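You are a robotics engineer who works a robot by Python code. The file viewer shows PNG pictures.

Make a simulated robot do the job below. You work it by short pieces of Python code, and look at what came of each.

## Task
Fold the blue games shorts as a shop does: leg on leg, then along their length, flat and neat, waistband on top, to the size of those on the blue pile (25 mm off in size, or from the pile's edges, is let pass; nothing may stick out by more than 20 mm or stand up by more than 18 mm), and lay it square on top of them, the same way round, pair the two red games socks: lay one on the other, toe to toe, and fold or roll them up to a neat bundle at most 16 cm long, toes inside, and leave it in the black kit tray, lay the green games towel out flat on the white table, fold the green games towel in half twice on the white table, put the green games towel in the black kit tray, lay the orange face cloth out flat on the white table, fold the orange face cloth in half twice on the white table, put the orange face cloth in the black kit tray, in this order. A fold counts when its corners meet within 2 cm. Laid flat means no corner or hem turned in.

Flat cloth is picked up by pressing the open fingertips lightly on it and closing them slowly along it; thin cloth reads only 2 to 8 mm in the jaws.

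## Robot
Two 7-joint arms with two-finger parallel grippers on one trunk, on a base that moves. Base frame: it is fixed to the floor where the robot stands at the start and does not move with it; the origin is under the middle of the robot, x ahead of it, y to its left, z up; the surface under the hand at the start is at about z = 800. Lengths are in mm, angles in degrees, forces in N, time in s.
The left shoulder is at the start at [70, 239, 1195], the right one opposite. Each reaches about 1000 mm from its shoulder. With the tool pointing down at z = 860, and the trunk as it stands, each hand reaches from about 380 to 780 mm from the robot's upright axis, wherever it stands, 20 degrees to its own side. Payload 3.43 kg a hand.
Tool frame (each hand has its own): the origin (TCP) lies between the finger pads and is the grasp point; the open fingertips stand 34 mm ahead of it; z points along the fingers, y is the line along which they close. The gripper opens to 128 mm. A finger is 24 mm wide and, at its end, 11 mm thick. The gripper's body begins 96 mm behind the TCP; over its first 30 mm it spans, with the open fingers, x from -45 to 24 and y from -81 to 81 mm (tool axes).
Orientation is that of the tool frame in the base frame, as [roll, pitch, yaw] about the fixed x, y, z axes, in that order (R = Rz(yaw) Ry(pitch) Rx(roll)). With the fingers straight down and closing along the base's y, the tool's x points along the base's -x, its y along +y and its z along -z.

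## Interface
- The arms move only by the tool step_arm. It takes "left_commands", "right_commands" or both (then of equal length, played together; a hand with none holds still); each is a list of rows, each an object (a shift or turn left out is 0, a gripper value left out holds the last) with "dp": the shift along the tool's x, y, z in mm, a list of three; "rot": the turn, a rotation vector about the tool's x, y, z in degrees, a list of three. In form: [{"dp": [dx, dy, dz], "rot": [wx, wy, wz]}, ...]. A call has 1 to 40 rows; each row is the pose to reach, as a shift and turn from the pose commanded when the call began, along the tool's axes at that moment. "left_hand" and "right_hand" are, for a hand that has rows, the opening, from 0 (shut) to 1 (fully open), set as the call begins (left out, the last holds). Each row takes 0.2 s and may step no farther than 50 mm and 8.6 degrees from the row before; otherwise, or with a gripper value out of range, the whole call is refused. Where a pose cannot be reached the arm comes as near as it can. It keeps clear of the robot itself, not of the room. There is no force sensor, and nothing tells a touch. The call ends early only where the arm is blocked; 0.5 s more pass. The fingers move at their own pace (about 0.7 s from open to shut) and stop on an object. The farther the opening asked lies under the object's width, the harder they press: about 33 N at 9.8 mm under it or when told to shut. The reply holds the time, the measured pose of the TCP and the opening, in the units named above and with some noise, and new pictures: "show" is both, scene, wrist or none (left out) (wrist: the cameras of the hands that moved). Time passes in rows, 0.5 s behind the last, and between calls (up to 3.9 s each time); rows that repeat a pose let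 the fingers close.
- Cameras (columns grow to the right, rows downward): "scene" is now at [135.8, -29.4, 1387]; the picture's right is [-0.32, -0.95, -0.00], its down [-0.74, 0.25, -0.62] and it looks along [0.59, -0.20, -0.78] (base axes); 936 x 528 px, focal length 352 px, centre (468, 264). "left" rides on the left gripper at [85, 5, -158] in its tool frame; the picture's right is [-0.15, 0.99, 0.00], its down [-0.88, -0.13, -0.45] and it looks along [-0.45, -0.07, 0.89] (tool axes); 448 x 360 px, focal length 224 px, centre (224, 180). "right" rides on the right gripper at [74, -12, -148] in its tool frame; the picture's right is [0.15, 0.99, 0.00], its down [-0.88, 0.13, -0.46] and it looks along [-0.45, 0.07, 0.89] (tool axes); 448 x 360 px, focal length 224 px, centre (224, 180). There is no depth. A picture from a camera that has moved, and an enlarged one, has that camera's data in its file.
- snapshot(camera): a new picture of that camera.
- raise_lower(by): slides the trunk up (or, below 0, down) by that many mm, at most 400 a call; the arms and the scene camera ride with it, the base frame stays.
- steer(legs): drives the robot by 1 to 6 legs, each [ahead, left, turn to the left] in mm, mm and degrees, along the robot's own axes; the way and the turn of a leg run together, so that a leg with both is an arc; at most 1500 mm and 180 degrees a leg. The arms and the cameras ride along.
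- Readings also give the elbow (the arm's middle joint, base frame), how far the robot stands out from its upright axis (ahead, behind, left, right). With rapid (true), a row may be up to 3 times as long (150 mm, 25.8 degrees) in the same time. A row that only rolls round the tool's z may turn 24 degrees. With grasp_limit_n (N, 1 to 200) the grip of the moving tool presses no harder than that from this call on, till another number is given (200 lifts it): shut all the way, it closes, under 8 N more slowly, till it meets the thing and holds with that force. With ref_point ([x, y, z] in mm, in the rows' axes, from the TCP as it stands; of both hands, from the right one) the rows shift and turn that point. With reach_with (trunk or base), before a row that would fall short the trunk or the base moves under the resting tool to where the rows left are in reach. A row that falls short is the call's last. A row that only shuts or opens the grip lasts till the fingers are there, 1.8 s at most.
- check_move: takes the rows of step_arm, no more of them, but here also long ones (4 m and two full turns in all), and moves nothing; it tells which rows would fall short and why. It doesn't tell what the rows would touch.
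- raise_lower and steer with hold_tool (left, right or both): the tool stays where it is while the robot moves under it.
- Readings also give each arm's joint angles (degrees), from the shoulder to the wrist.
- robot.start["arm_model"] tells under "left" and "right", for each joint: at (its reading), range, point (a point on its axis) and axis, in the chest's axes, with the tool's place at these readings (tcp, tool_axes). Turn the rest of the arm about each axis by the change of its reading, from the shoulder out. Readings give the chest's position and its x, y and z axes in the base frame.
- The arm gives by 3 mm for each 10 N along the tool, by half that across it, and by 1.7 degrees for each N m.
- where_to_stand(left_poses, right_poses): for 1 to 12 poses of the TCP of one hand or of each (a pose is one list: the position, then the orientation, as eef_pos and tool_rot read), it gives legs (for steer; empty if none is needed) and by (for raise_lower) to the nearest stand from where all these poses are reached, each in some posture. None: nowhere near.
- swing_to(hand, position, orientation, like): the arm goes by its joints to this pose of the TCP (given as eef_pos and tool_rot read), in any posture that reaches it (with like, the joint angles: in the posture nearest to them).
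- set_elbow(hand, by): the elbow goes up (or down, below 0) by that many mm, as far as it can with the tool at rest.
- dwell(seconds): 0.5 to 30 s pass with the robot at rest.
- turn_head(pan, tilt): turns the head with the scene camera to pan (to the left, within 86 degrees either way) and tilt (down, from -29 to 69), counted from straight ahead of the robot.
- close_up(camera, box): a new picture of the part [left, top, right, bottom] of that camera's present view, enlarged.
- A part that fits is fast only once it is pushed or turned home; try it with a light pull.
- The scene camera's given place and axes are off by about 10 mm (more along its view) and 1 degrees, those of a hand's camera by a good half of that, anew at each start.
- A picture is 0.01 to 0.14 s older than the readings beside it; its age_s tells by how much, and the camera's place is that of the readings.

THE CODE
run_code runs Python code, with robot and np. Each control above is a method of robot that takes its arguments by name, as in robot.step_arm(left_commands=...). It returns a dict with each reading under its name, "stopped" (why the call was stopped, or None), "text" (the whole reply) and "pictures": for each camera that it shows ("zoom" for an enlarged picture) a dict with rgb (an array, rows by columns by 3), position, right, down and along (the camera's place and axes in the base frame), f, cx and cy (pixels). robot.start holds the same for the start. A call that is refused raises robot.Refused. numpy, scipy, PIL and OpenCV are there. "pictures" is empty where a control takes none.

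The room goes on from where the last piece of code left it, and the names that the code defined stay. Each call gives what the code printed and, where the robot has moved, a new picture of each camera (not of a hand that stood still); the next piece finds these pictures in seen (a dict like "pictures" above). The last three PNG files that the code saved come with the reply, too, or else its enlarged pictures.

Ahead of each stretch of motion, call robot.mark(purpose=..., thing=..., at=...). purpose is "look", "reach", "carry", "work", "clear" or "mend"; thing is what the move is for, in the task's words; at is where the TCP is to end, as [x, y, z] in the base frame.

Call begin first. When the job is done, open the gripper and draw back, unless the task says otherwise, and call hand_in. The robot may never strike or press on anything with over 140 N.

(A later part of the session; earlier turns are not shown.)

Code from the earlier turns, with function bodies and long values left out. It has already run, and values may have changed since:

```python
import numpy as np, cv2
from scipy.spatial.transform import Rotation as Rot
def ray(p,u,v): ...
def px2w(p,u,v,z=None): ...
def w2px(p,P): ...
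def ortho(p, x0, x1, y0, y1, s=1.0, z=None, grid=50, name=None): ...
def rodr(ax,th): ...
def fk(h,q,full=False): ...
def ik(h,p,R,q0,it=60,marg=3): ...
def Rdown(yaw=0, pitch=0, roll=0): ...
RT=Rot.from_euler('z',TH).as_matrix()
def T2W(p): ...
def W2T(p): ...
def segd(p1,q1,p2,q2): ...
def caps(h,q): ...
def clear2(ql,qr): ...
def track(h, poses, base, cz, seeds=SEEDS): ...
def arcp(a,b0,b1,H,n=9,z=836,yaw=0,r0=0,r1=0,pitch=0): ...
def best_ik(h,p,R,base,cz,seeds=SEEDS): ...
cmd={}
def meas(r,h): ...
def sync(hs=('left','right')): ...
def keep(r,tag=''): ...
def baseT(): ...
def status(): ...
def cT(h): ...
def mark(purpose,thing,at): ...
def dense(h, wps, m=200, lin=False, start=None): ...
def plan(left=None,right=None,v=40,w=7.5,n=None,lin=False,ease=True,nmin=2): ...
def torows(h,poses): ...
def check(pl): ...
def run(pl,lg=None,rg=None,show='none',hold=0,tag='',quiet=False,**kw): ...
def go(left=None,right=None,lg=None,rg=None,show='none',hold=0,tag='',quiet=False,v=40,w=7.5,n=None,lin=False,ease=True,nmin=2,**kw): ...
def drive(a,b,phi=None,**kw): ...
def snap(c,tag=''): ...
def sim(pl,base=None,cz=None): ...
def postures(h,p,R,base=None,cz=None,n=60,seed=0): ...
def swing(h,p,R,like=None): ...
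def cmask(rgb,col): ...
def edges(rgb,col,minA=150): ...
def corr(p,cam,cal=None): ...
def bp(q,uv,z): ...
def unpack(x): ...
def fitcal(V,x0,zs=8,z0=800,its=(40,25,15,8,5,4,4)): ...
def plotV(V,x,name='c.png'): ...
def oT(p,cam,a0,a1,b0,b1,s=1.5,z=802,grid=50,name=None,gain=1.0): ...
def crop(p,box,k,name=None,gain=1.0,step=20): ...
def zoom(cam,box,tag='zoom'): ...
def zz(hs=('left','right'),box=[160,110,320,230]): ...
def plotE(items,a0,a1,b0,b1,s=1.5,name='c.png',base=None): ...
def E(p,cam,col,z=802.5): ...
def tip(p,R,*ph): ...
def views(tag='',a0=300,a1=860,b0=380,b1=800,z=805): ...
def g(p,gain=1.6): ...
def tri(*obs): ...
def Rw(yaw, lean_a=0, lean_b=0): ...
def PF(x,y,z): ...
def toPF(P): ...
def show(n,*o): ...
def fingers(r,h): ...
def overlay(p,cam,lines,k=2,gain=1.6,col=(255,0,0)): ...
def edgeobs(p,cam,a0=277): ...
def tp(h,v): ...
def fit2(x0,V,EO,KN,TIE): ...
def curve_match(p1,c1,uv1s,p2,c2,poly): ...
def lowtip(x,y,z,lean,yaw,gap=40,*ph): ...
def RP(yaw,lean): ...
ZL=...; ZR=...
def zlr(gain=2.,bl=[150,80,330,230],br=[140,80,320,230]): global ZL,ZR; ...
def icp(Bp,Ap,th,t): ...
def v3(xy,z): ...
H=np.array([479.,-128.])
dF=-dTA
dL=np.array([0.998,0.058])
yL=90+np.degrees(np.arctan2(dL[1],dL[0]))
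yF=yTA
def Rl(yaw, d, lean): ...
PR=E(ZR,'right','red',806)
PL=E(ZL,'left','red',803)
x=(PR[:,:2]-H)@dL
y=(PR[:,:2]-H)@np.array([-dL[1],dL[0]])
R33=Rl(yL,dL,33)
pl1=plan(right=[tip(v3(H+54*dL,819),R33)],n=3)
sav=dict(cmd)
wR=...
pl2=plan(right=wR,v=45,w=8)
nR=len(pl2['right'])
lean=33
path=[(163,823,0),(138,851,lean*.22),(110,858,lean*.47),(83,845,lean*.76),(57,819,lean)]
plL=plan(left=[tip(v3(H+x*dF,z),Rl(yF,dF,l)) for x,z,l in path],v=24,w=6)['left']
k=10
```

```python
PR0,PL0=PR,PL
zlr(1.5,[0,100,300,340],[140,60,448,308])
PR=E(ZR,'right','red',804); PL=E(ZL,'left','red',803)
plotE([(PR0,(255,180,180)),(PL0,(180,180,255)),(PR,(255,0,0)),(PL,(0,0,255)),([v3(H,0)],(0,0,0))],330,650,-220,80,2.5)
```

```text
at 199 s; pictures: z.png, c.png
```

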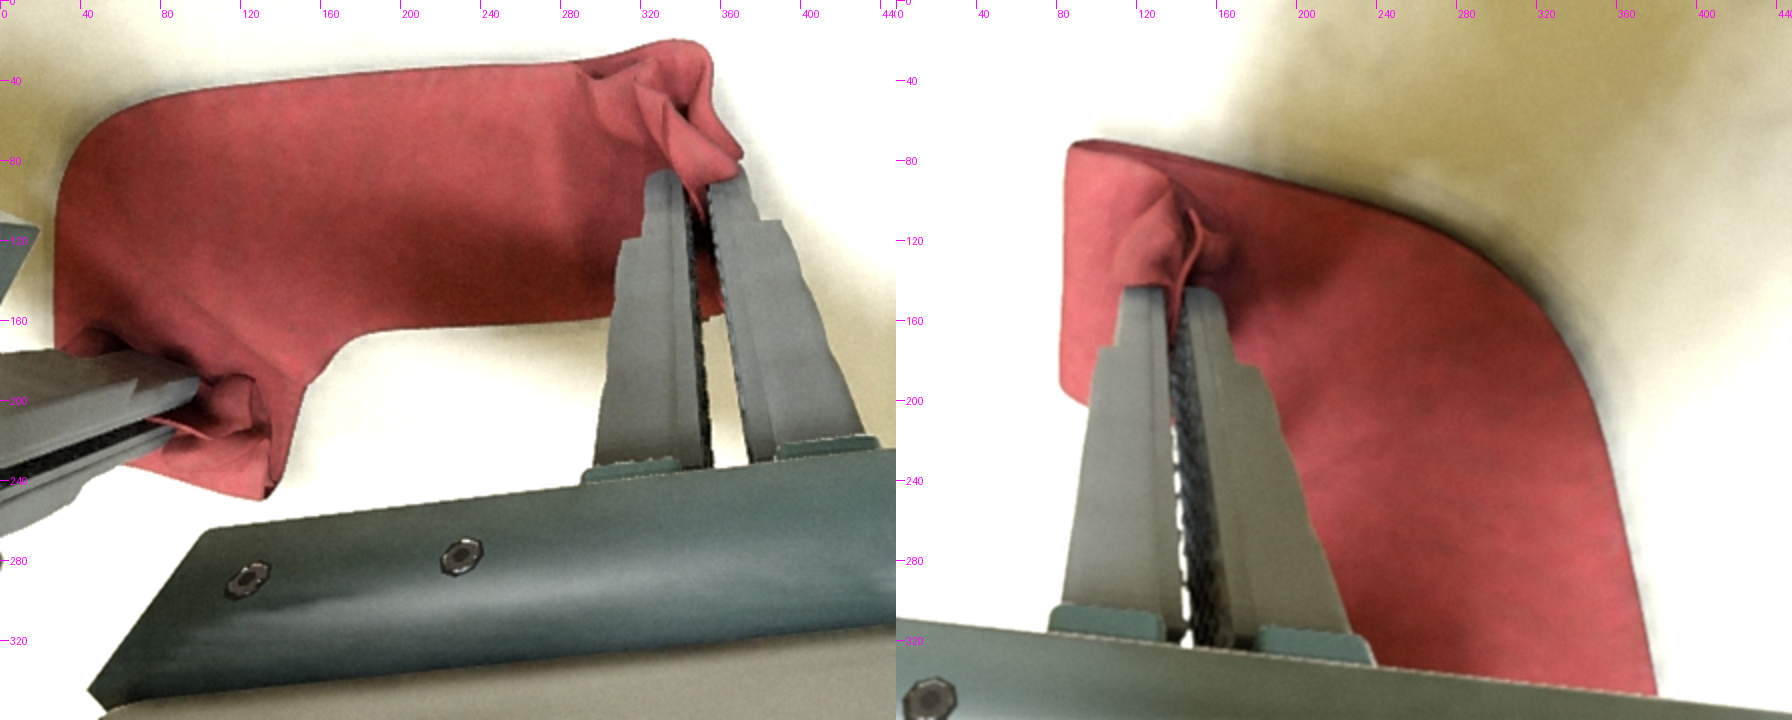

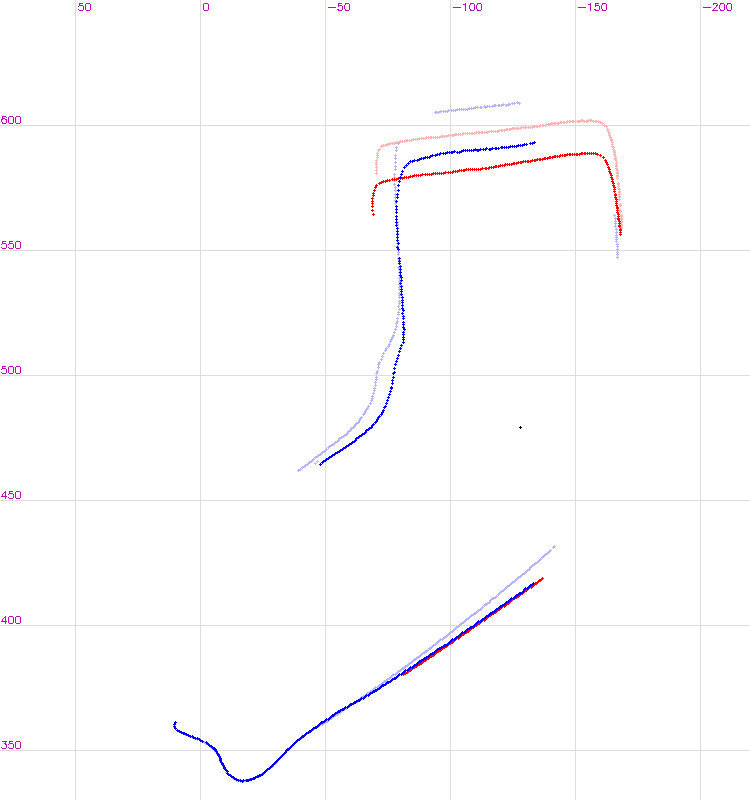

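```python
H0=H.copy(); dF0=dF.copy(); yF0=yF
dF=np.array([-0.568,0.823]); dF/=np.linalg.norm(dF); yF=np.degrees(np.arctan2(-dF[0],dF[1]))
H=(H0+169*dF0)-169*dF; print(H,yF)
pl2=plan(right=wR,v=45,w=8); nR=len(pl2['right'])
lean=33
path=[(164,825,0),(141,855,lean*.2),(112,866,lean*.45),(84,851,lean*.75),(60,820,lean)]
plL=plan(left=[tip(v3(H+x*dF,z),Rl(yF,dF,l)) for x,z,l in path],v=22,w=6)['left']
k=10
pl2['left']=[cT('left')]*k+plL
pl2['right']+= [pl2['right'][-1]]*(len(pl2['left'])-nR)
sim(pl2)
mark('work','red games socks (fold the toes in)',pl2['left'][-1][0])
r=run(pl2,rg=26)
zlr(1.5,[60,60,380,317],[0,0,448,360])
```

```text
[ 473.5 -132.1] 34.61180636791311
left ik err 0.2 q end [  81.   10. -103.   84.   94. -105.  111.]
right ik err 0.3 q end [ 80.  52. -78. 121.  87. -97.  17.]
clear [ 17.  224.8]
left T [450.3 -98.7 849.2] err [ 0.4 -0.8  0.7] rot err 0.3 gap 5.4 q [  86.   10. -110.   86.   99.  -99.  112.] elbow [ 424.6   99.  1172. ]
right T [ 430.1 -440.8  973.9] err [ 0.1 -0.8 -0.1] rot err 0.2 gap 25.7 q [ 81.  53. -79. 123.  87. -96.  19.] elbow [ 274.7 -741.5 1177.1]
t 204.8 base [ -75.5 -178.6   -0.7] chest z 1214.3 stopped None
at 205 s; pictures: scene, right, left, z.png
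```

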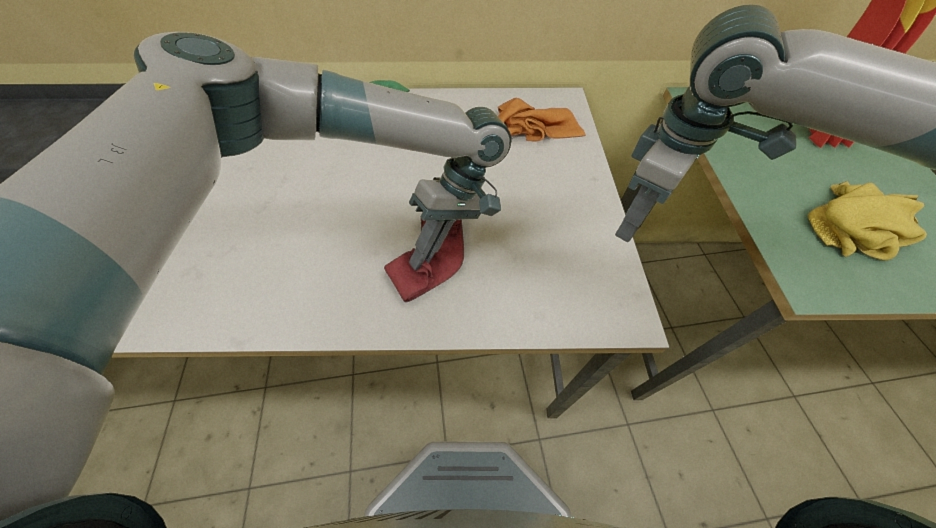

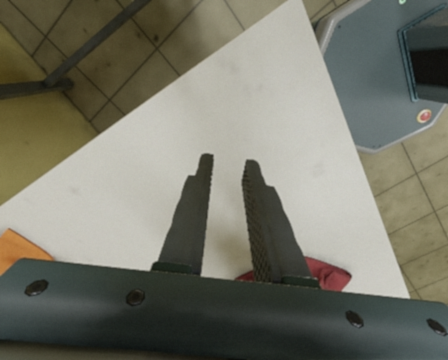

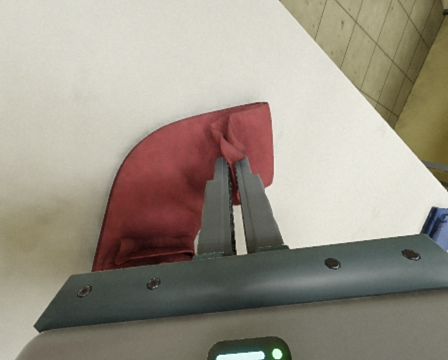

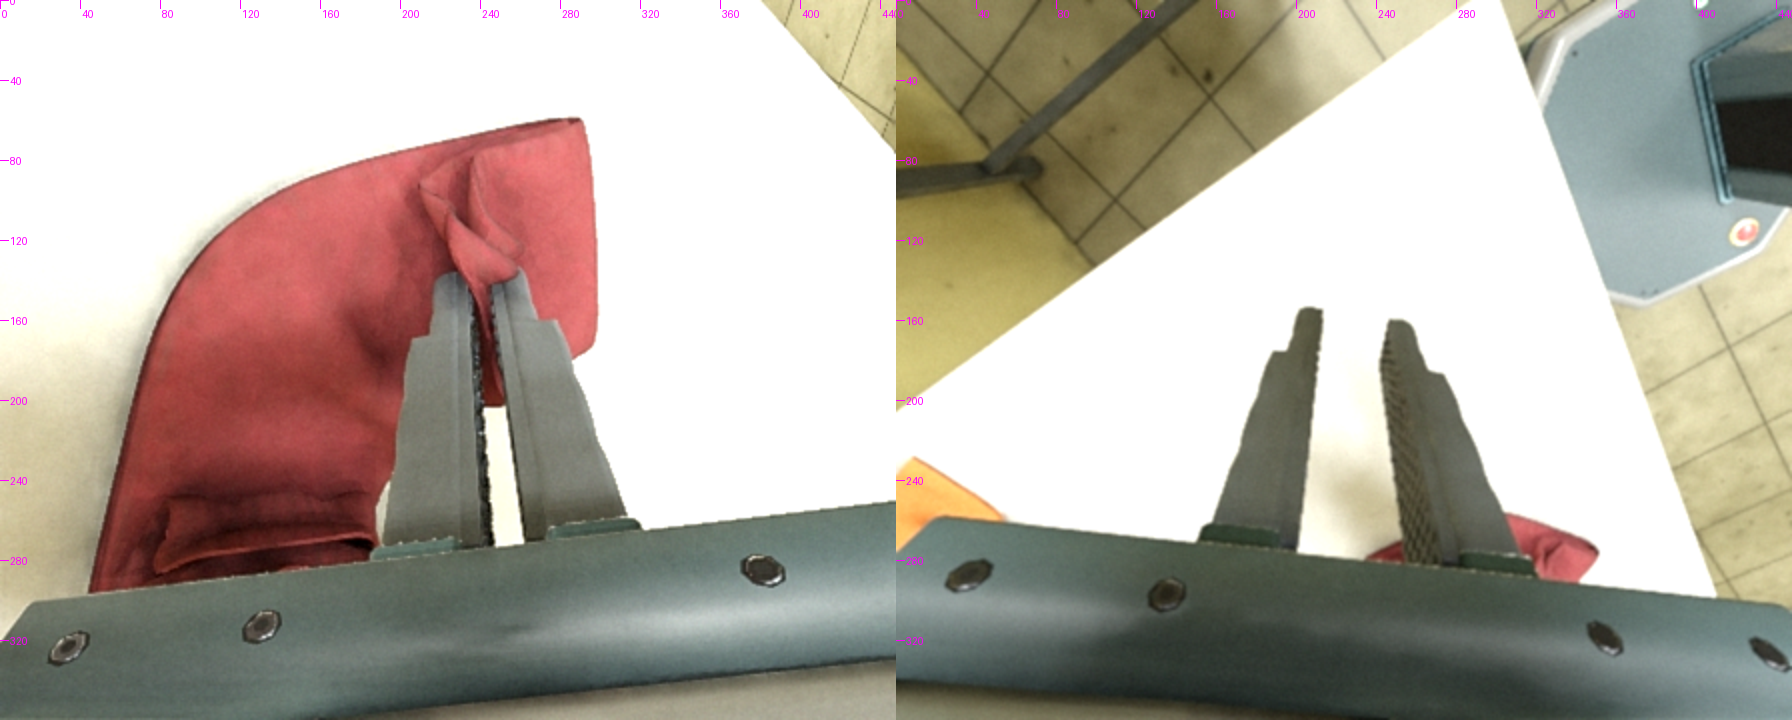

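```python
PL=E(ZL,'left','red',804)
SZ=zoom('scene',[360,200,516,312]); PS=E(SZ,'scene','red',804)
crop(SZ,(0,0,SZ['rgb'].shape[1],SZ['rgb'].shape[0]),1,'s.png',gain=1.5,step=50)
plotE([(PR,(255,180,180)),(PL,(0,0,255)),(PS,(0,150,0)),([v3(H,0)],(0,0,0))],330,650,-220,80,2.5)
```

```text
at 205 s; pictures: s.png, c.png
```

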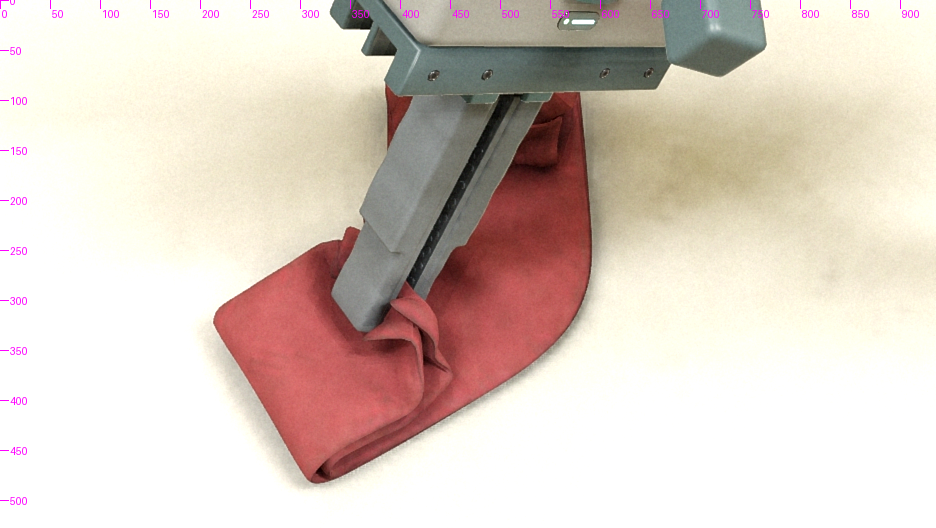

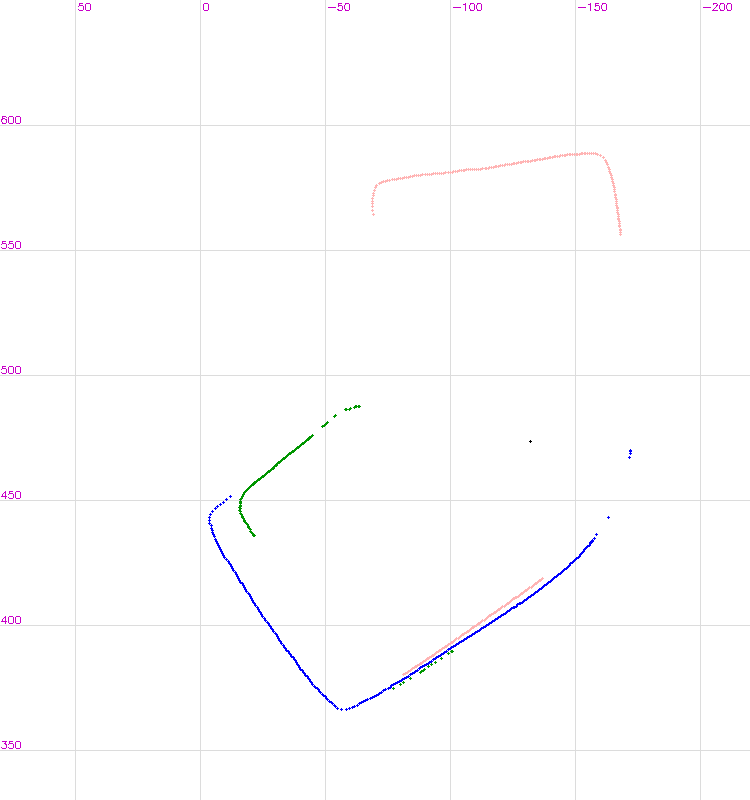

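```python
RF=Rl(yF,dF,-4)
R33=Rl(yF,dF,33)
w_=[tip(v3(H+60*dF,824),R33,0.2),tip(v3(H+43*dF,850),R33,0.42),tip(v3(H+70*dF,872),Rl(yF,dF,16),0.68),tip(v3(H+108*dF,845),RF,1.0)]
pl=plan(left=w_,v=30,w=7.5); print(len(pl['left'])); sim(pl)
mark('reach','red games socks (the folded foot)',pl['left'][-1][0])
r=run(pl,lg=34)
ZL=zoom('left',[40,60,340,301]); SZ=zoom('scene',[360,200,516,312])
crop(SZ,(0,0,SZ['rgb'].shape[1],SZ['rgb'].shape[0]),1,'s.png',gain=1.5,step=50)
crop(ZL,(0,0,448,360),2,'z.png',gain=1.5,step=40)
PL=E(ZL,'left','red',804); PS=E(SZ,'scene','red',804)
plotE([(PR,(255,180,180)),(PL,(0,0,255)),(PS,(0,150,0)),([v3(H,0)],(0,0,0))],330,650,-220,80,2.5)
```

```text
11
left ik err 0.4 q end [  87.   38. -104.  123.   77.  -75.  122.]
clear [120.7 239. ]
left T [411.1 -42.  879.1] err [ 0.3 -0.8  0.2] rot err 0.3 gap 34.6 q [  87.   38. -104.  125.   77.  -75.  124.] elbow [ 355.8  299.4 1190. ]
right T [ 430.3 -440.5  973.7] err [ 0.3 -0.5 -0.3] rot err 0.2 gap 25.7 q [ 81.  53. -79. 123.  87. -96.  19.] elbow [ 274.7 -741.5 1176. ]
t 208.3 base [ -75.6 -178.7   -0.7] chest z 1213.1 stopped None
at 208 s; pictures: scene, left, s.png, z.png, c.png
```

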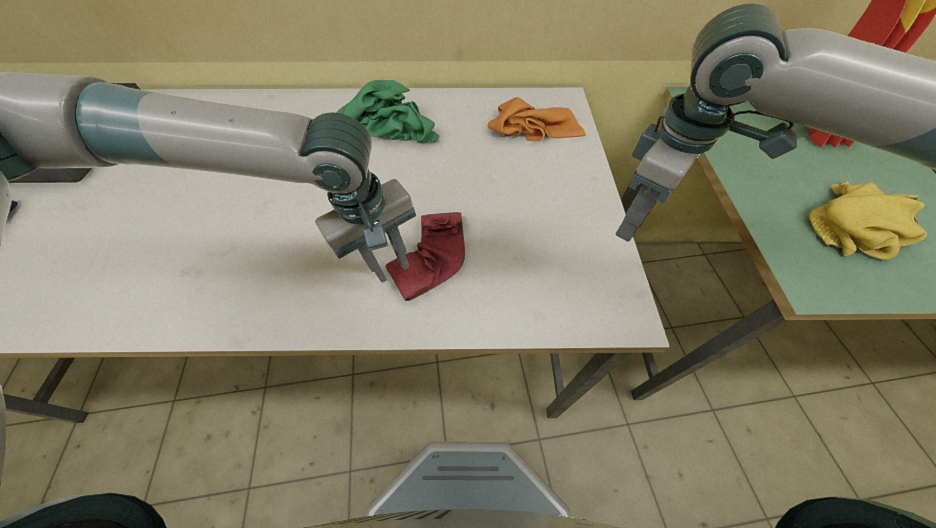

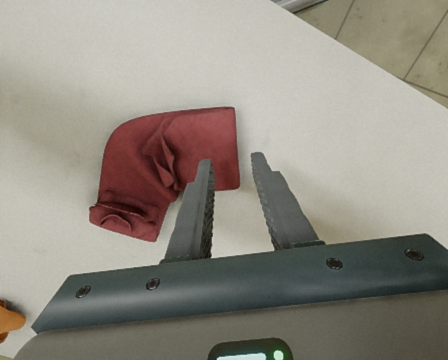

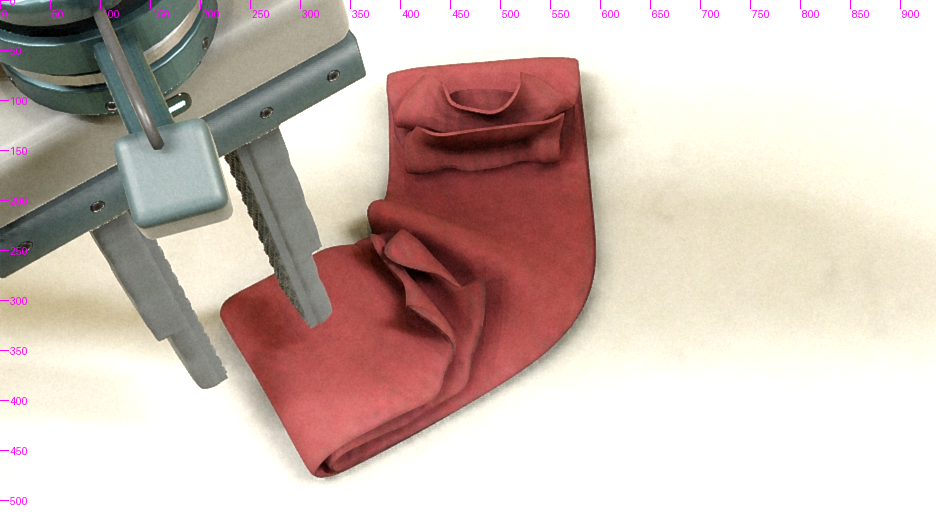

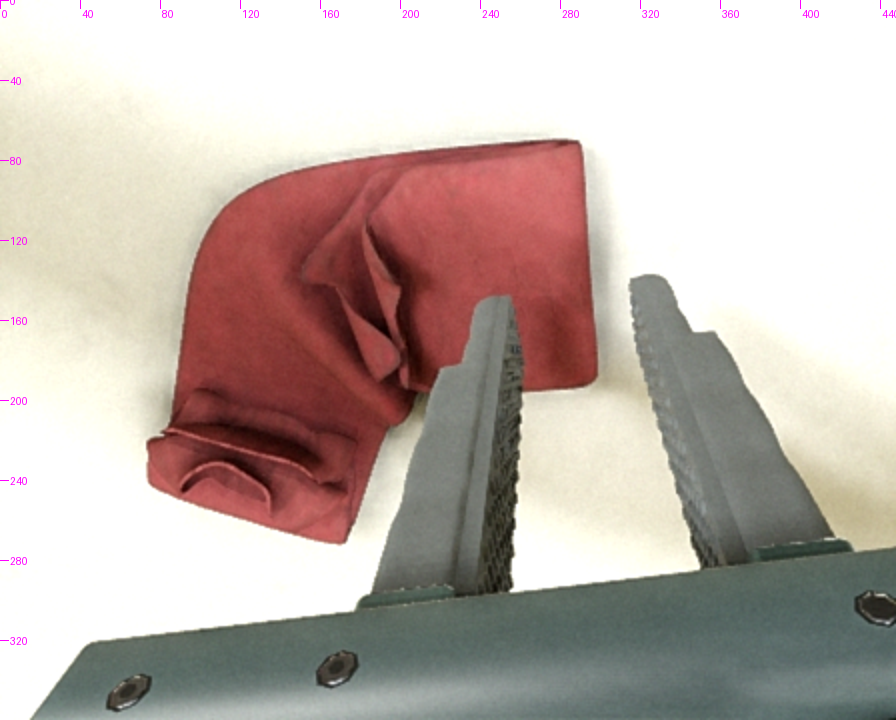

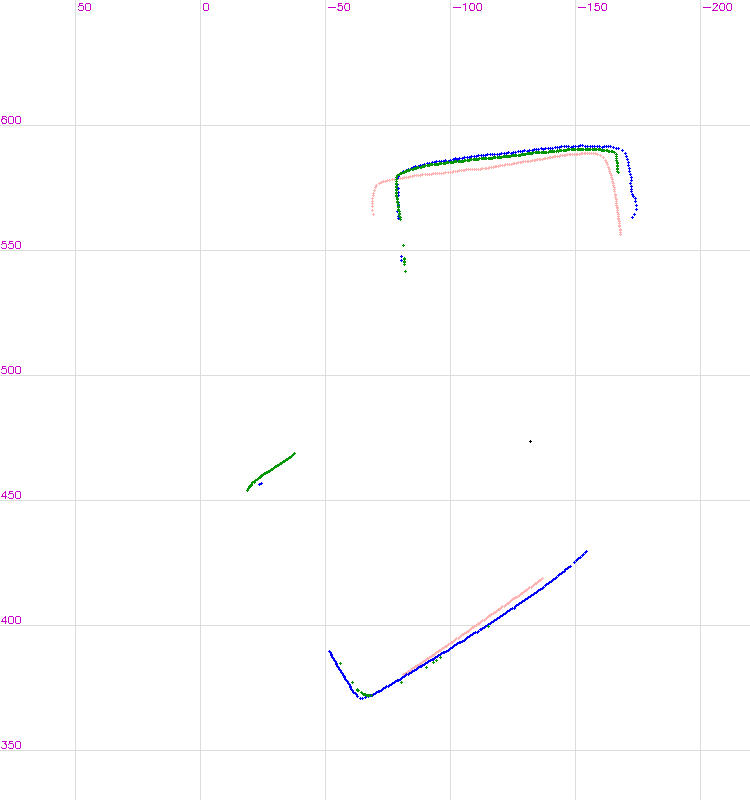

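```python
H=np.array([468.,-127.]); dF=np.array([-0.545,0.838]); dF/=np.linalg.norm(dF); yF=np.degrees(np.arctan2(-dF[0],dF[1]))
dL=np.array([0.998,0.06]); dL/=np.linalg.norm(dL); yL=90+np.degrees(np.arctan2(dL[1],dL[0]))
x=(PL[:,:2]-H)@dF; print('roll edge',np.percentile(x,[95,99]),yF,yL)
# roll edge from the left picture
q=corr(ZL,'left')
for uv in [(290,72),(294,130),(298,188)]:
    P=bp(q,np.array(uv),807); print(P,(P[:2]-H)@dF,(P[:2]-H)@np.array([dF[1],-dF[0]]))
```

```text
roll edge [106.4 106.6] 33.038284610517685 93.44049487274273
[370.8 -63.8 807. ] 105.94517459971493 -47.06483094216694
[404.8 -43.2 807. ] 104.70318438427861 -7.253062309222873
[445.  -18.8 807. ] 103.23729127198108 39.73587262929735
at 208 s; pictures: none, as the robot has not moved
```

```python
eF=np.array([dF[1],-dF[0]])
RF=Rl(yF,dF,-3)
P0=H-3*eF
mark('reach','red games socks (the folded foot)',tip(v3(P0+93*dF,801),RF)[0])
r=go(left=[tip(v3(P0+94*dF,820),RF),tip(v3(P0+93*dF,801),RF)],v=16)
n=8
pl={'left':[tip(v3(P0+(93-min(12,2.0*i+1))*dF,801),RF) for i in range(1,n+1)]}
r=run(pl,lg=0,grasp_limit_n=7)
ZL=zoom('left',[80,60,320,253]); SZ=zoom('scene',[360,200,516,312])
crop(SZ,(0,0,SZ['rgb'].shape[1],SZ['rgb'].shape[0]),1,'s.png',gain=1.5,step=50)
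_=crop(ZL,(0,0,448,360),2,'z.png',gain=1.5,step=40)
```

```text
left T [413.6 -49.  839.2] err [-0.2  0.2  4.2] rot err 0.4 gap 34.3 q [  83.   36. -105.  122.   73.  -74.  122.] elbow [ 361.5  286.6 1163. ]
right T [ 429.3 -440.3  974.4] err [-0.7 -0.3  0.4] rot err 0.2 gap 25.7 q [ 81.  53. -79. 123.  87. -96.  19.] elbow [ 274.7 -741.5 1176. ]
t 209.3 base [ -75.5 -178.6   -0.7] chest z 1213.3 stopped None
left T [421.2 -60.2 839.7] err [ 0.8 -0.9  4.7] rot err 0.5 gap 8.9 q [  84.   35. -106.  120.   74.  -73.  122.] elbow [ 368.6  275.5 1166. ]
right T [ 429.7 -440.7  973.9] err [-0.3 -0.7 -0.1] rot err 0.2 gap 25.7 q [ 81.  53. -79. 123.  88. -96.  19.] elbow [ 274.7 -741.5 1175. ]
t 211.3 base [ -75.5 -178.6   -0.7] chest z 1212.8 stopped None
at 212 s; pictures: scene, left, s.png, z.png
```

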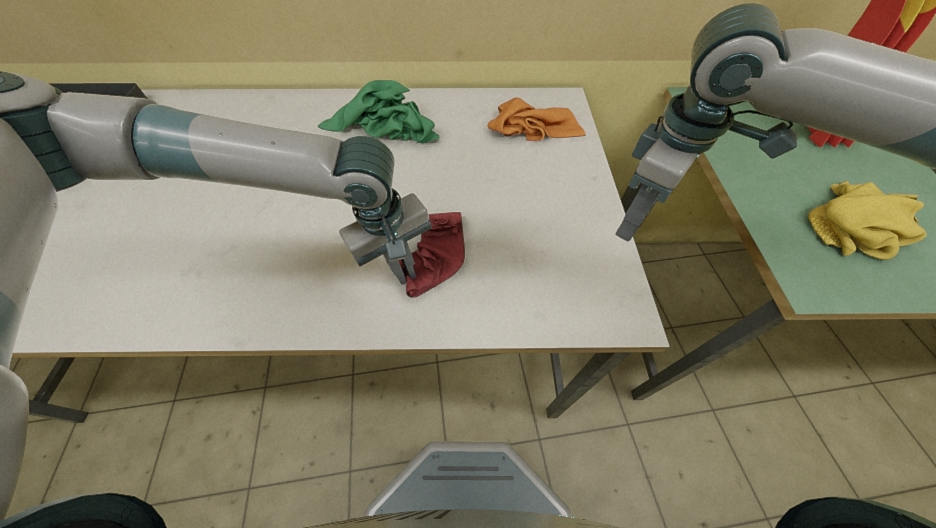

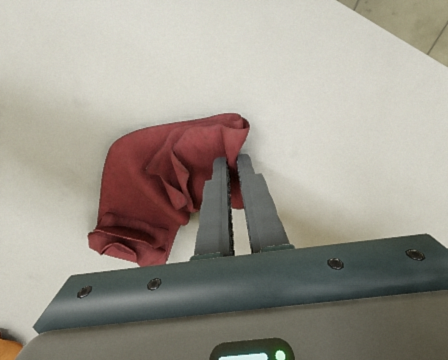

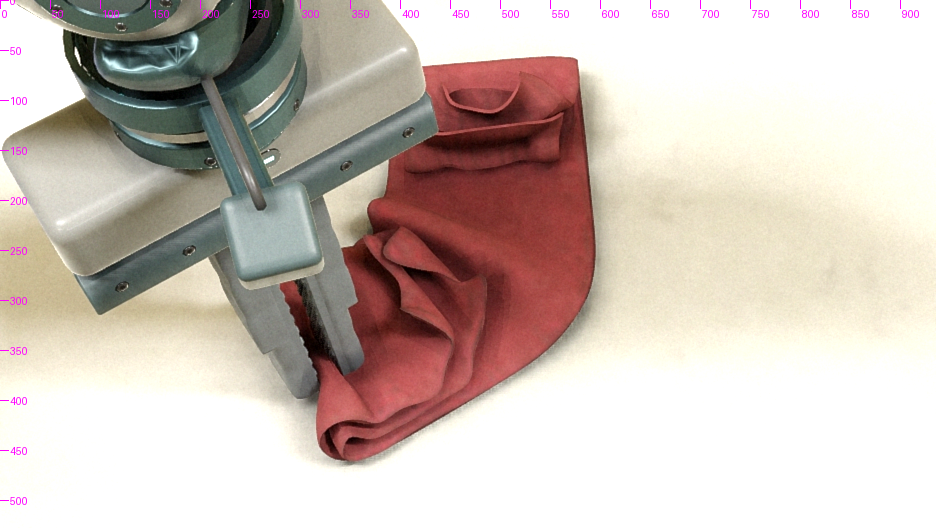

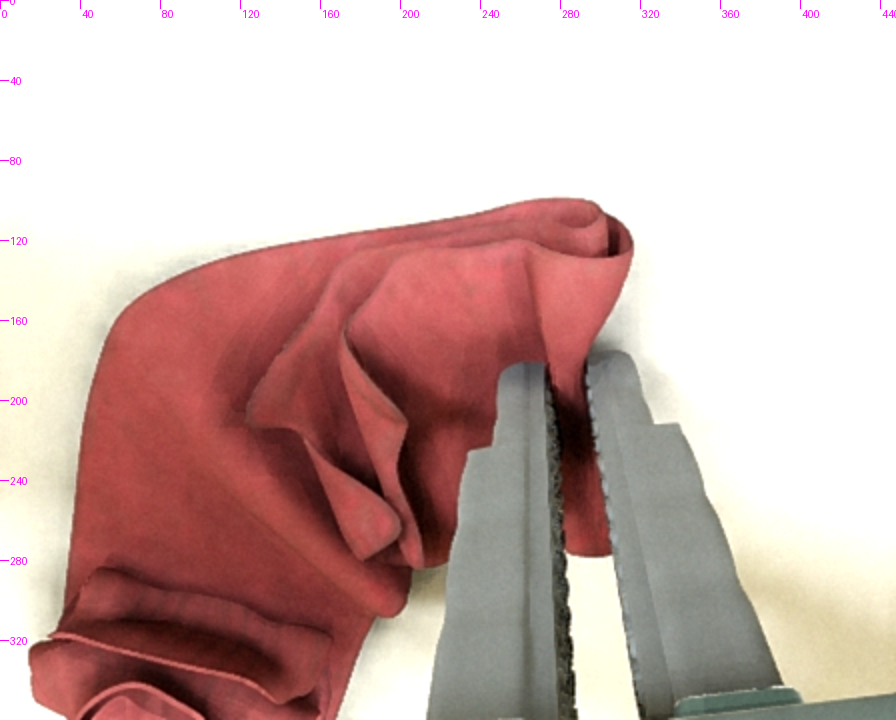

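```python
am=np.radians((yF+yL)/2); u_=np.array([np.cos(am),np.sin(am)]); n_=np.array([np.sin(am),-np.cos(am)])
def flipR(f,tilt,lean):
    R=Rdown(yF+(yL-yF)*f)
    R=Rot.from_rotvec(np.r_[n_,0]*np.radians(-tilt)).as_matrix()@R
    ax=np.cross([0,0,-1.],np.r_[-n_,0])
    return Rot.from_rotvec(ax*np.radians(lean)).as_matrix()@R
path=[(-64,826,0.04,5,-4),(-40,860,0.22,14,-3),(-2,879,0.5,19,0),(33,868,0.76,14,4),(56,845,0.93,6,5),(66,824,1.0,0,4)]
w_=[tip(v3(H+s*n_+(38-2*f)*u_,z),flipR(f,t,l)) for s,z,f,t,l in path]
pl=plan(left=w_,v=24,w=7.5); print(len(pl['left'])); sim(pl); c_=check(pl)
mark('work','red games socks (fold the foot over the leg)',pl['left'][-1][0])
r=run(pl,lg=0,grasp_limit_n=20)
ZL=zoom('left',[80,60,360,285]); SZ=zoom('scene',[360,180,516,292])
crop(SZ,(0,0,SZ['rgb'].shape[1],SZ['rgb'].shape[0]),1,'s.png',gain=1.5,step=50)
_=crop(ZL,(0,0,448,360),2,'z.png',gain=1.5,step=40)
PL=E(ZL,'left','red',804); PS=E(SZ,'scene','red',804)
plotE([(PR,(255,180,180)),(PL,(0,0,255)),(PS,(0,150,0)),([v3(H,0)],(0,0,0))],330,650,-220,80,2.5)
```

```text
13
left ik err 0.4 q end [  88.   17. -106.   85.   92.  -76.  161.]
clear [195.2 249.4]
every row is in reach
left T [ 545.5 -126.4  859.5] err [ 0.3 -0.7  1.6] rot err 0.3 gap 5.4 q [  88.   18. -106.   88.   92.  -77.  163.] elbow [ 416.9  160.2 1192. ]
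right T [ 429.9 -440.8  973.8] err [-0.1 -0.8 -0.2] rot err 0.2 gap 25.7 q [ 81.  53. -79. 123.  87. -96.  19.] elbow [ 274.7 -741.5 1176. ]
t 214.7 base [ -75.6 -178.7   -0.7] chest z 1213.8 stopped None
at 215 s; pictures: scene, left, s.png, z.png, c.png
```

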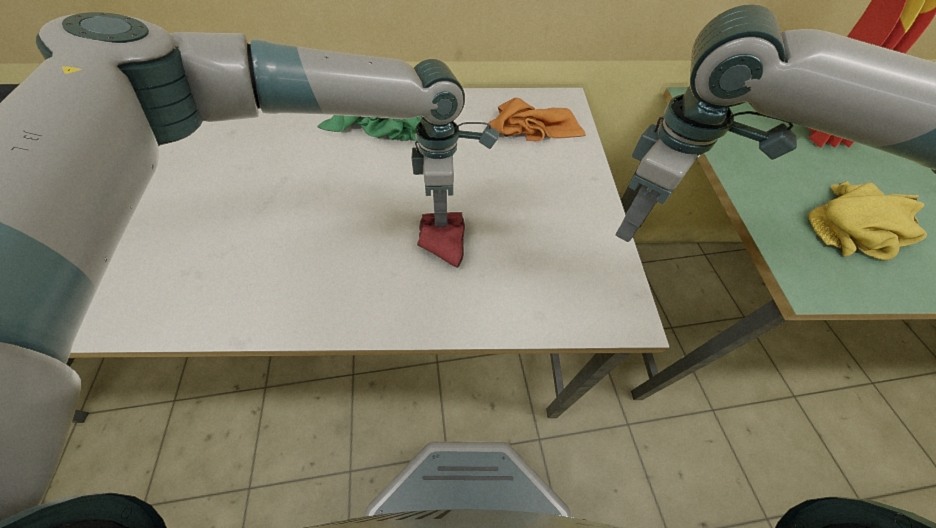

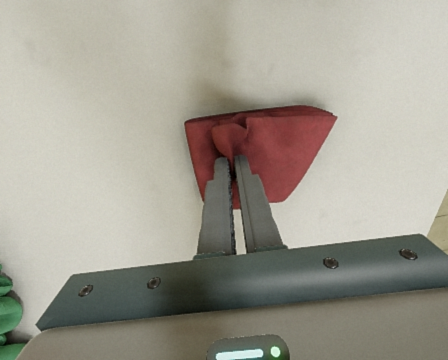

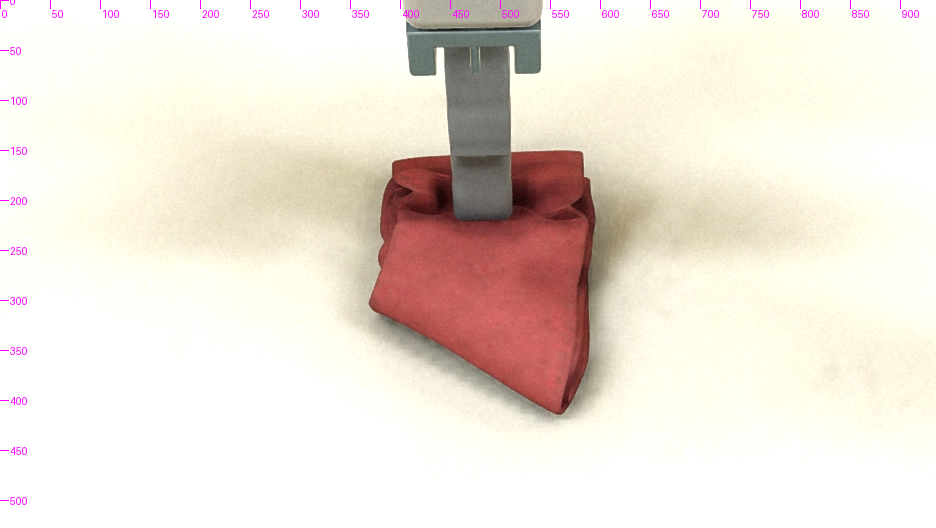

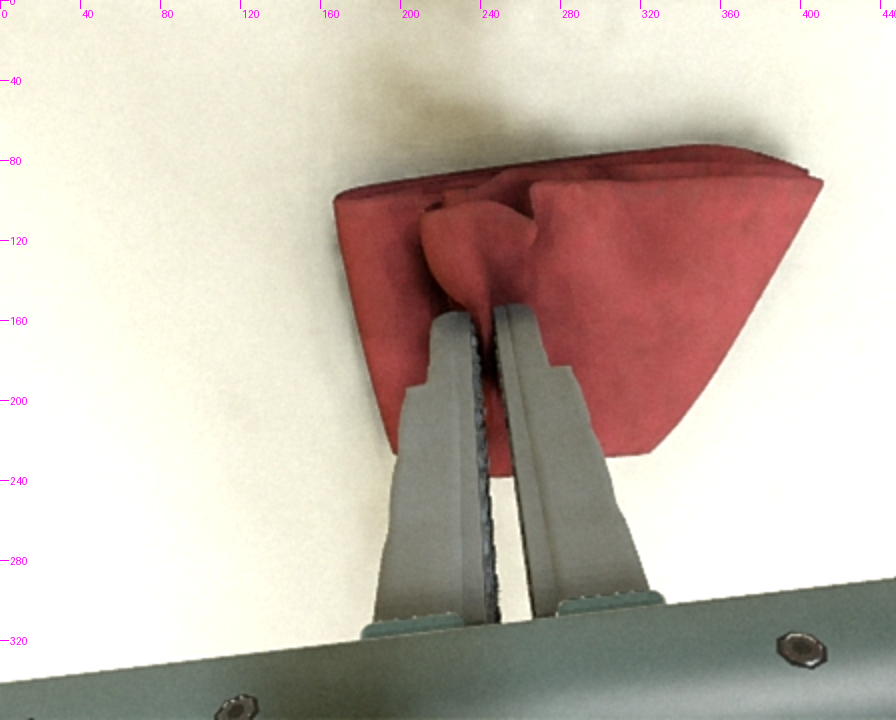

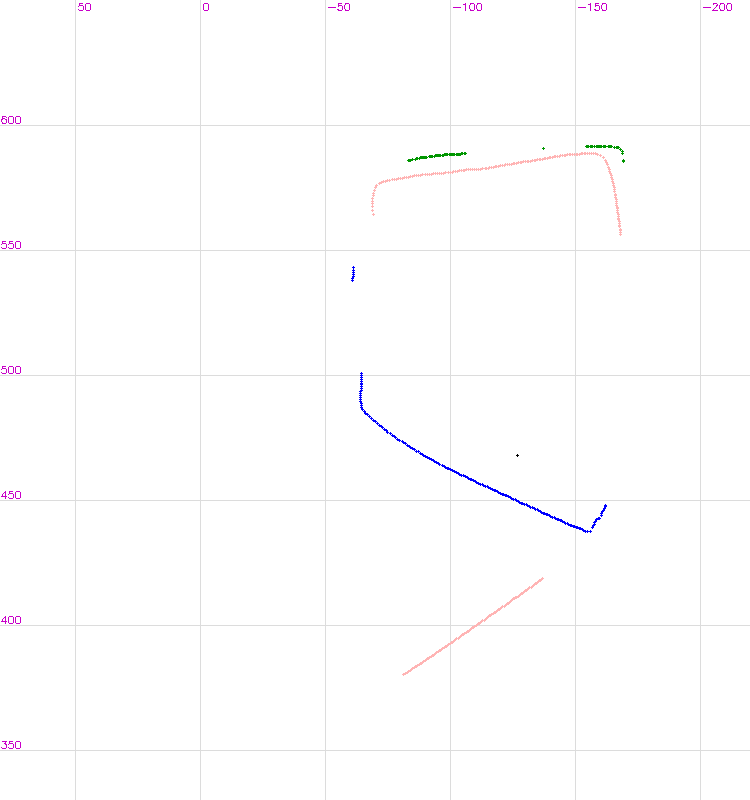

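```python
C={}
for nm,us,ul in [('hinge out',(562,410),(410,91)),('hinge in',(370,303),(325,225)),('roll out',(582,154),(168,101))]:
    C[nm],e_=tri((SZ,'scene',us),(ZL,'left',ul)); print(nm,C[nm],e_)
C['roll in']=bp(corr(SZ,'scene'),np.array([393,162.]),C['roll out'][2]); print(C['roll in'])
for a_ in C:
    for b_ in C:
        if a_<b_: print(a_,b_,np.linalg.norm(C[a_][:2]-C[b_][:2]).round())
print(tri((SZ,'scene',(586,219)),(ZL,'left',(266,91))))
```

```text
hinge out [ 443.  -159.8  812.3] 1.5071569542135295
hinge in [491.8 -78.9 820.7] 0.8659967461927508
roll out [ 580.6 -168.2  814.1] 0.5325537722997576
[575.7 -82.8 814.1]
hinge out roll out 138.0
hinge out roll in 153.0
hinge in hinge out 94.0
hinge in roll out 126.0
hinge in roll in 84.0
roll in roll out 85.0
(array([ 528.9, -171.1,  830.2]), np.float64(0.16755926921162478))
at 215 s; pictures: none, as the robot has not moved
```

```python
eL=np.array([dL[1],-dL[0]])
P1=H+2.5*eL
RB=Rl(yL,dL,-8)
mark('reach','red games socks bundle',tip(v3(P1+101*dL,805.5),RB)[0])
r=go(left=[tip(v3(P1+77*dL,834),Rl(yL,dL,0))],n=1,quiet=True)
r=go(left=[tip(v3(P1+82*dL,836),Rl(yL,dL,-2),0.25),tip(v3(P1+100*dL,830),Rl(yL,dL,-6),0.6),tip(v3(P1+101*dL,805.5),RB,1.0)],n=7,lg=46)
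ZL=zoom('left',[80,60,360,285]); SZ=zoom('scene',[360,180,516,292])
crop(SZ,(0,0,SZ['rgb'].shape[1],SZ['rgb'].shape[0]),1,'s.png',gain=1.5,step=50)
_=crop(ZL,(0,0,448,360),2,'z.png',gain=1.5,step=40)
```

```text
left T [ 573.9 -124.3  846.3] err [ 0.2 -1.2  7.1] rot err 0.5 gap 45.6 q [  85.   16. -103.   76.   96.  -79.  152.] elbow [ 417.7  146.3 1170. ]
right T [ 429.3 -441.   974. ] err [-0.7 -1.  -0. ] rot err 0.3 gap 25.7 q [ 81.  53. -79. 123.  87. -96.  19.] elbow [ 274.7 -741.5 1176. ]
t 217.5 base [ -75.6 -178.7   -0.7] chest z 1214.0 stopped None
at 218 s; pictures: scene, left, s.png, z.png
```

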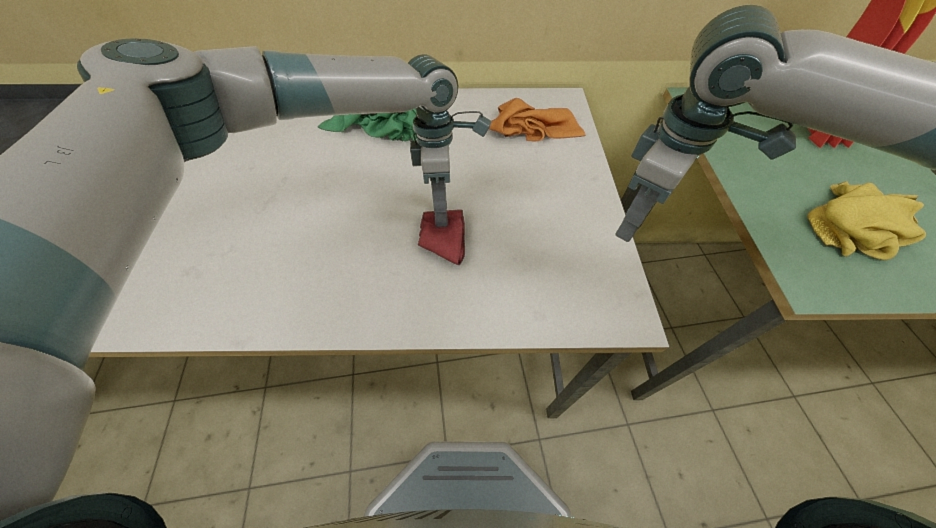

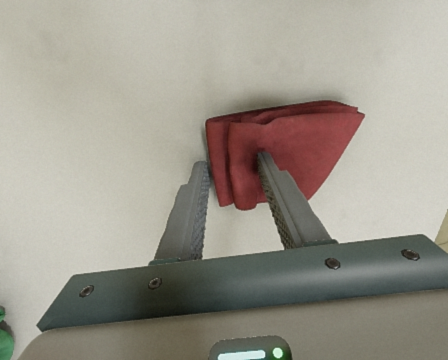

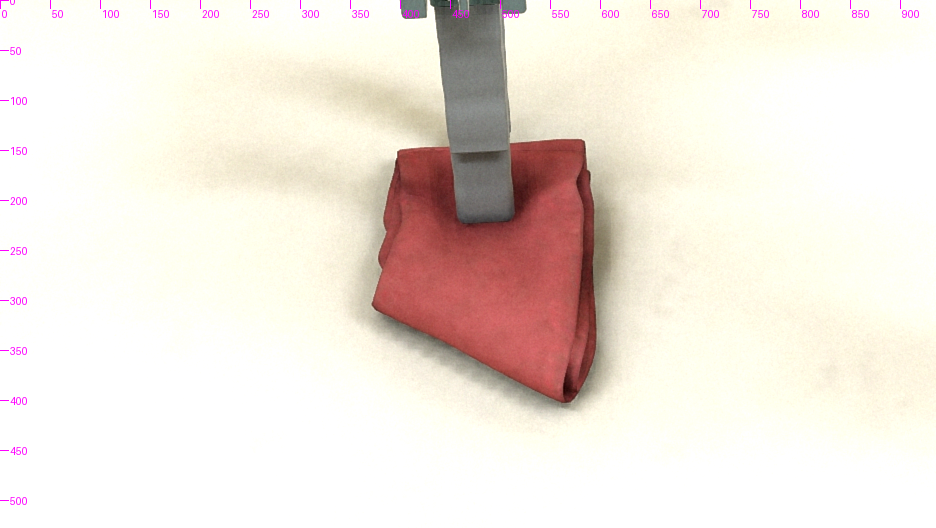

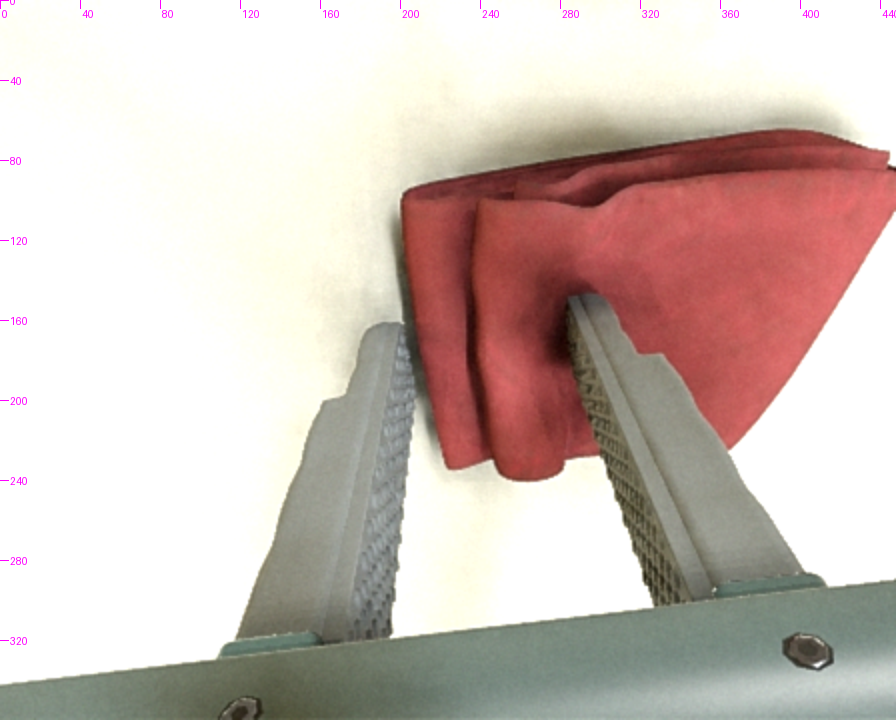

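```python
RB=Rl(yL,dL,-16.5); cl=np.array([np.cos(np.radians(16.5)),-np.sin(np.radians(16.5))])
Bx,Bz=78.5,812.0
def pB(gap,dz=0): return tip(v3(P1+(Bx+gap/2*cl[0])*dL,Bz+gap/2*cl[1]+dz),RB)
mark('reach','red games socks bundle',pB(16)[0])
r=go(left=[pB(46)],n=2)
n=9
pl={'left':[pB(max(15,46-4*i-2),-2.5*min(1,i/7)) for i in range(1,n+1)]}
r=run(pl,lg=0,grasp_limit_n=7)
ZL=zoom('left',[120,80,340,257]); SZ=zoom('scene',[360,180,516,292])
crop(SZ,(0,0,SZ['rgb'].shape[1],SZ['rgb'].shape[0]),1,'s.png',gain=1.5,step=50)
_=crop(ZL,(0,0,448,360),2,'z.png',gain=1.8,step=40)
```

```text
left T [ 578.7 -124.1  842.7] err [ 0.6 -1.2  4.6] rot err 0.7 gap 45.9 q [  83.   13. -101.   64.  103.  -85.  144.] elbow [ 420.6  120.2 1155. ]
right T [ 429.8 -440.9  973.8] err [-0.2 -0.9 -0.2] rot err 0.3 gap 25.7 q [ 81.  53. -79. 123.  87. -96.  19.] elbow [ 274.7 -741.5 1176. ]
t 218.7 base [ -75.5 -178.6   -0.7] chest z 1213.7 stopped None
left T [ 565.  -125.3  845.5] err [ 1.7 -1.5  5.5] rot err 0.3 gap 26.7 q [  84.   14. -102.   69.  104.  -84.  147.] elbow [ 420.1  131.  1161. ]
right T [ 429.6 -441.   973.9] err [-0.4 -1.  -0.1] rot err 0.3 gap 25.7 q [ 81.  53. -79. 123.  88. -96.  19.] elbow [ 274.7 -741.5 1176. ]
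t 221.8 base [ -75.6 -178.7   -0.7] chest z 1212.8 stopped None
at 222 s; pictures: scene, left, s.png, z.png
```

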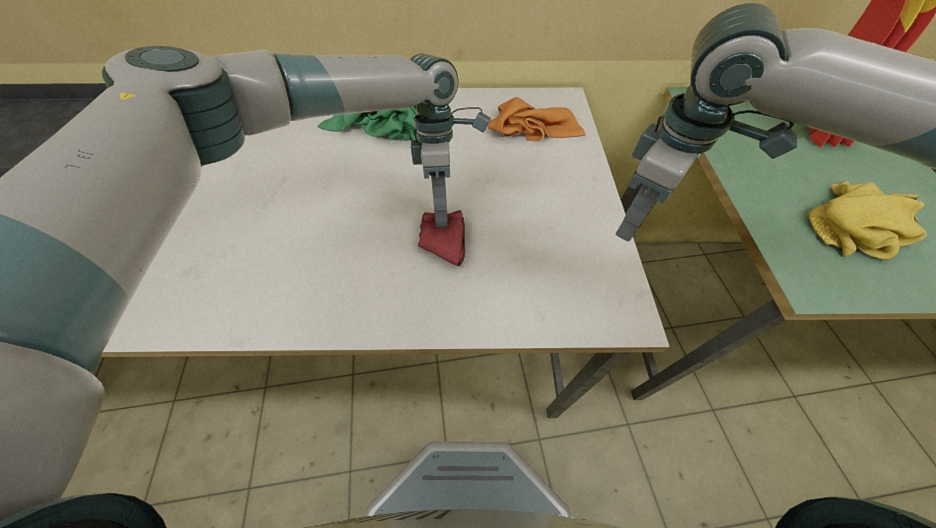

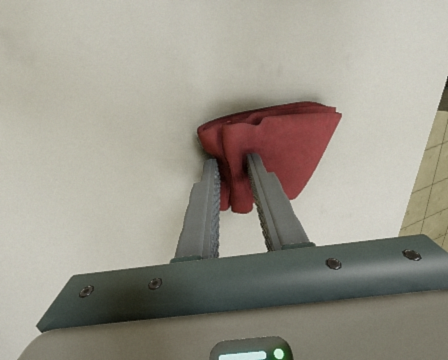

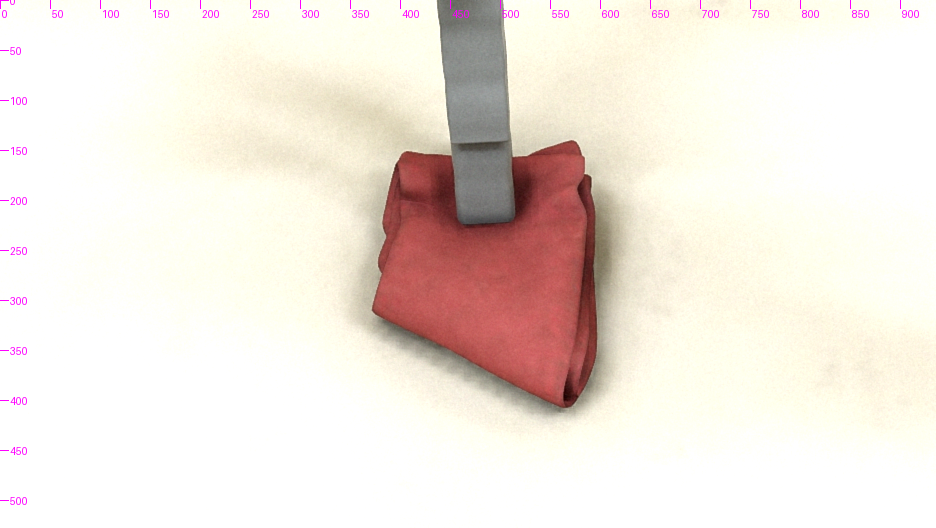

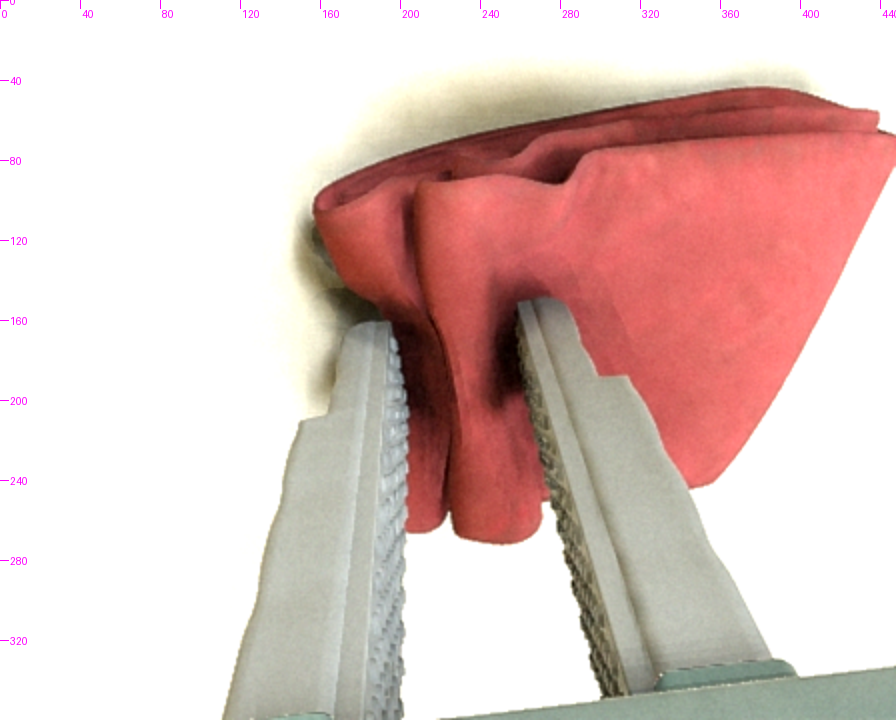

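```python
r=run({'left':[pB(15,-2.0)]*3},lg=0,grasp_limit_n=22)
ZL=zoom('left',[120,80,340,257]); SZ=zoom('scene',[360,180,516,292])
crop(SZ,(0,0,SZ['rgb'].shape[1],SZ['rgb'].shape[0]),1,'s.png',gain=1.5,step=50)
_=crop(ZL,(0,0,448,360),2,'z.png',gain=1.8,step=40)
```

```text
left T [ 564.  -125.   846.7] err [ 0.7 -1.2  6.2] rot err 0.6 gap 13.8 q [  84.   14. -102.   69.  104.  -84.  147.] elbow [ 420.1  131.  1161. ]
right T [ 429.6 -440.9  973.9] err [-0.4 -0.9 -0.1] rot err 0.3 gap 25.7 q [ 81.  53. -79. 123.  88. -96.  19.] elbow [ 274.7 -741.5 1175. ]
t 223.1 base [ -75.6 -178.7   -0.7] chest z 1212.7 stopped None
at 223 s; pictures: scene, left, s.png, z.png
```

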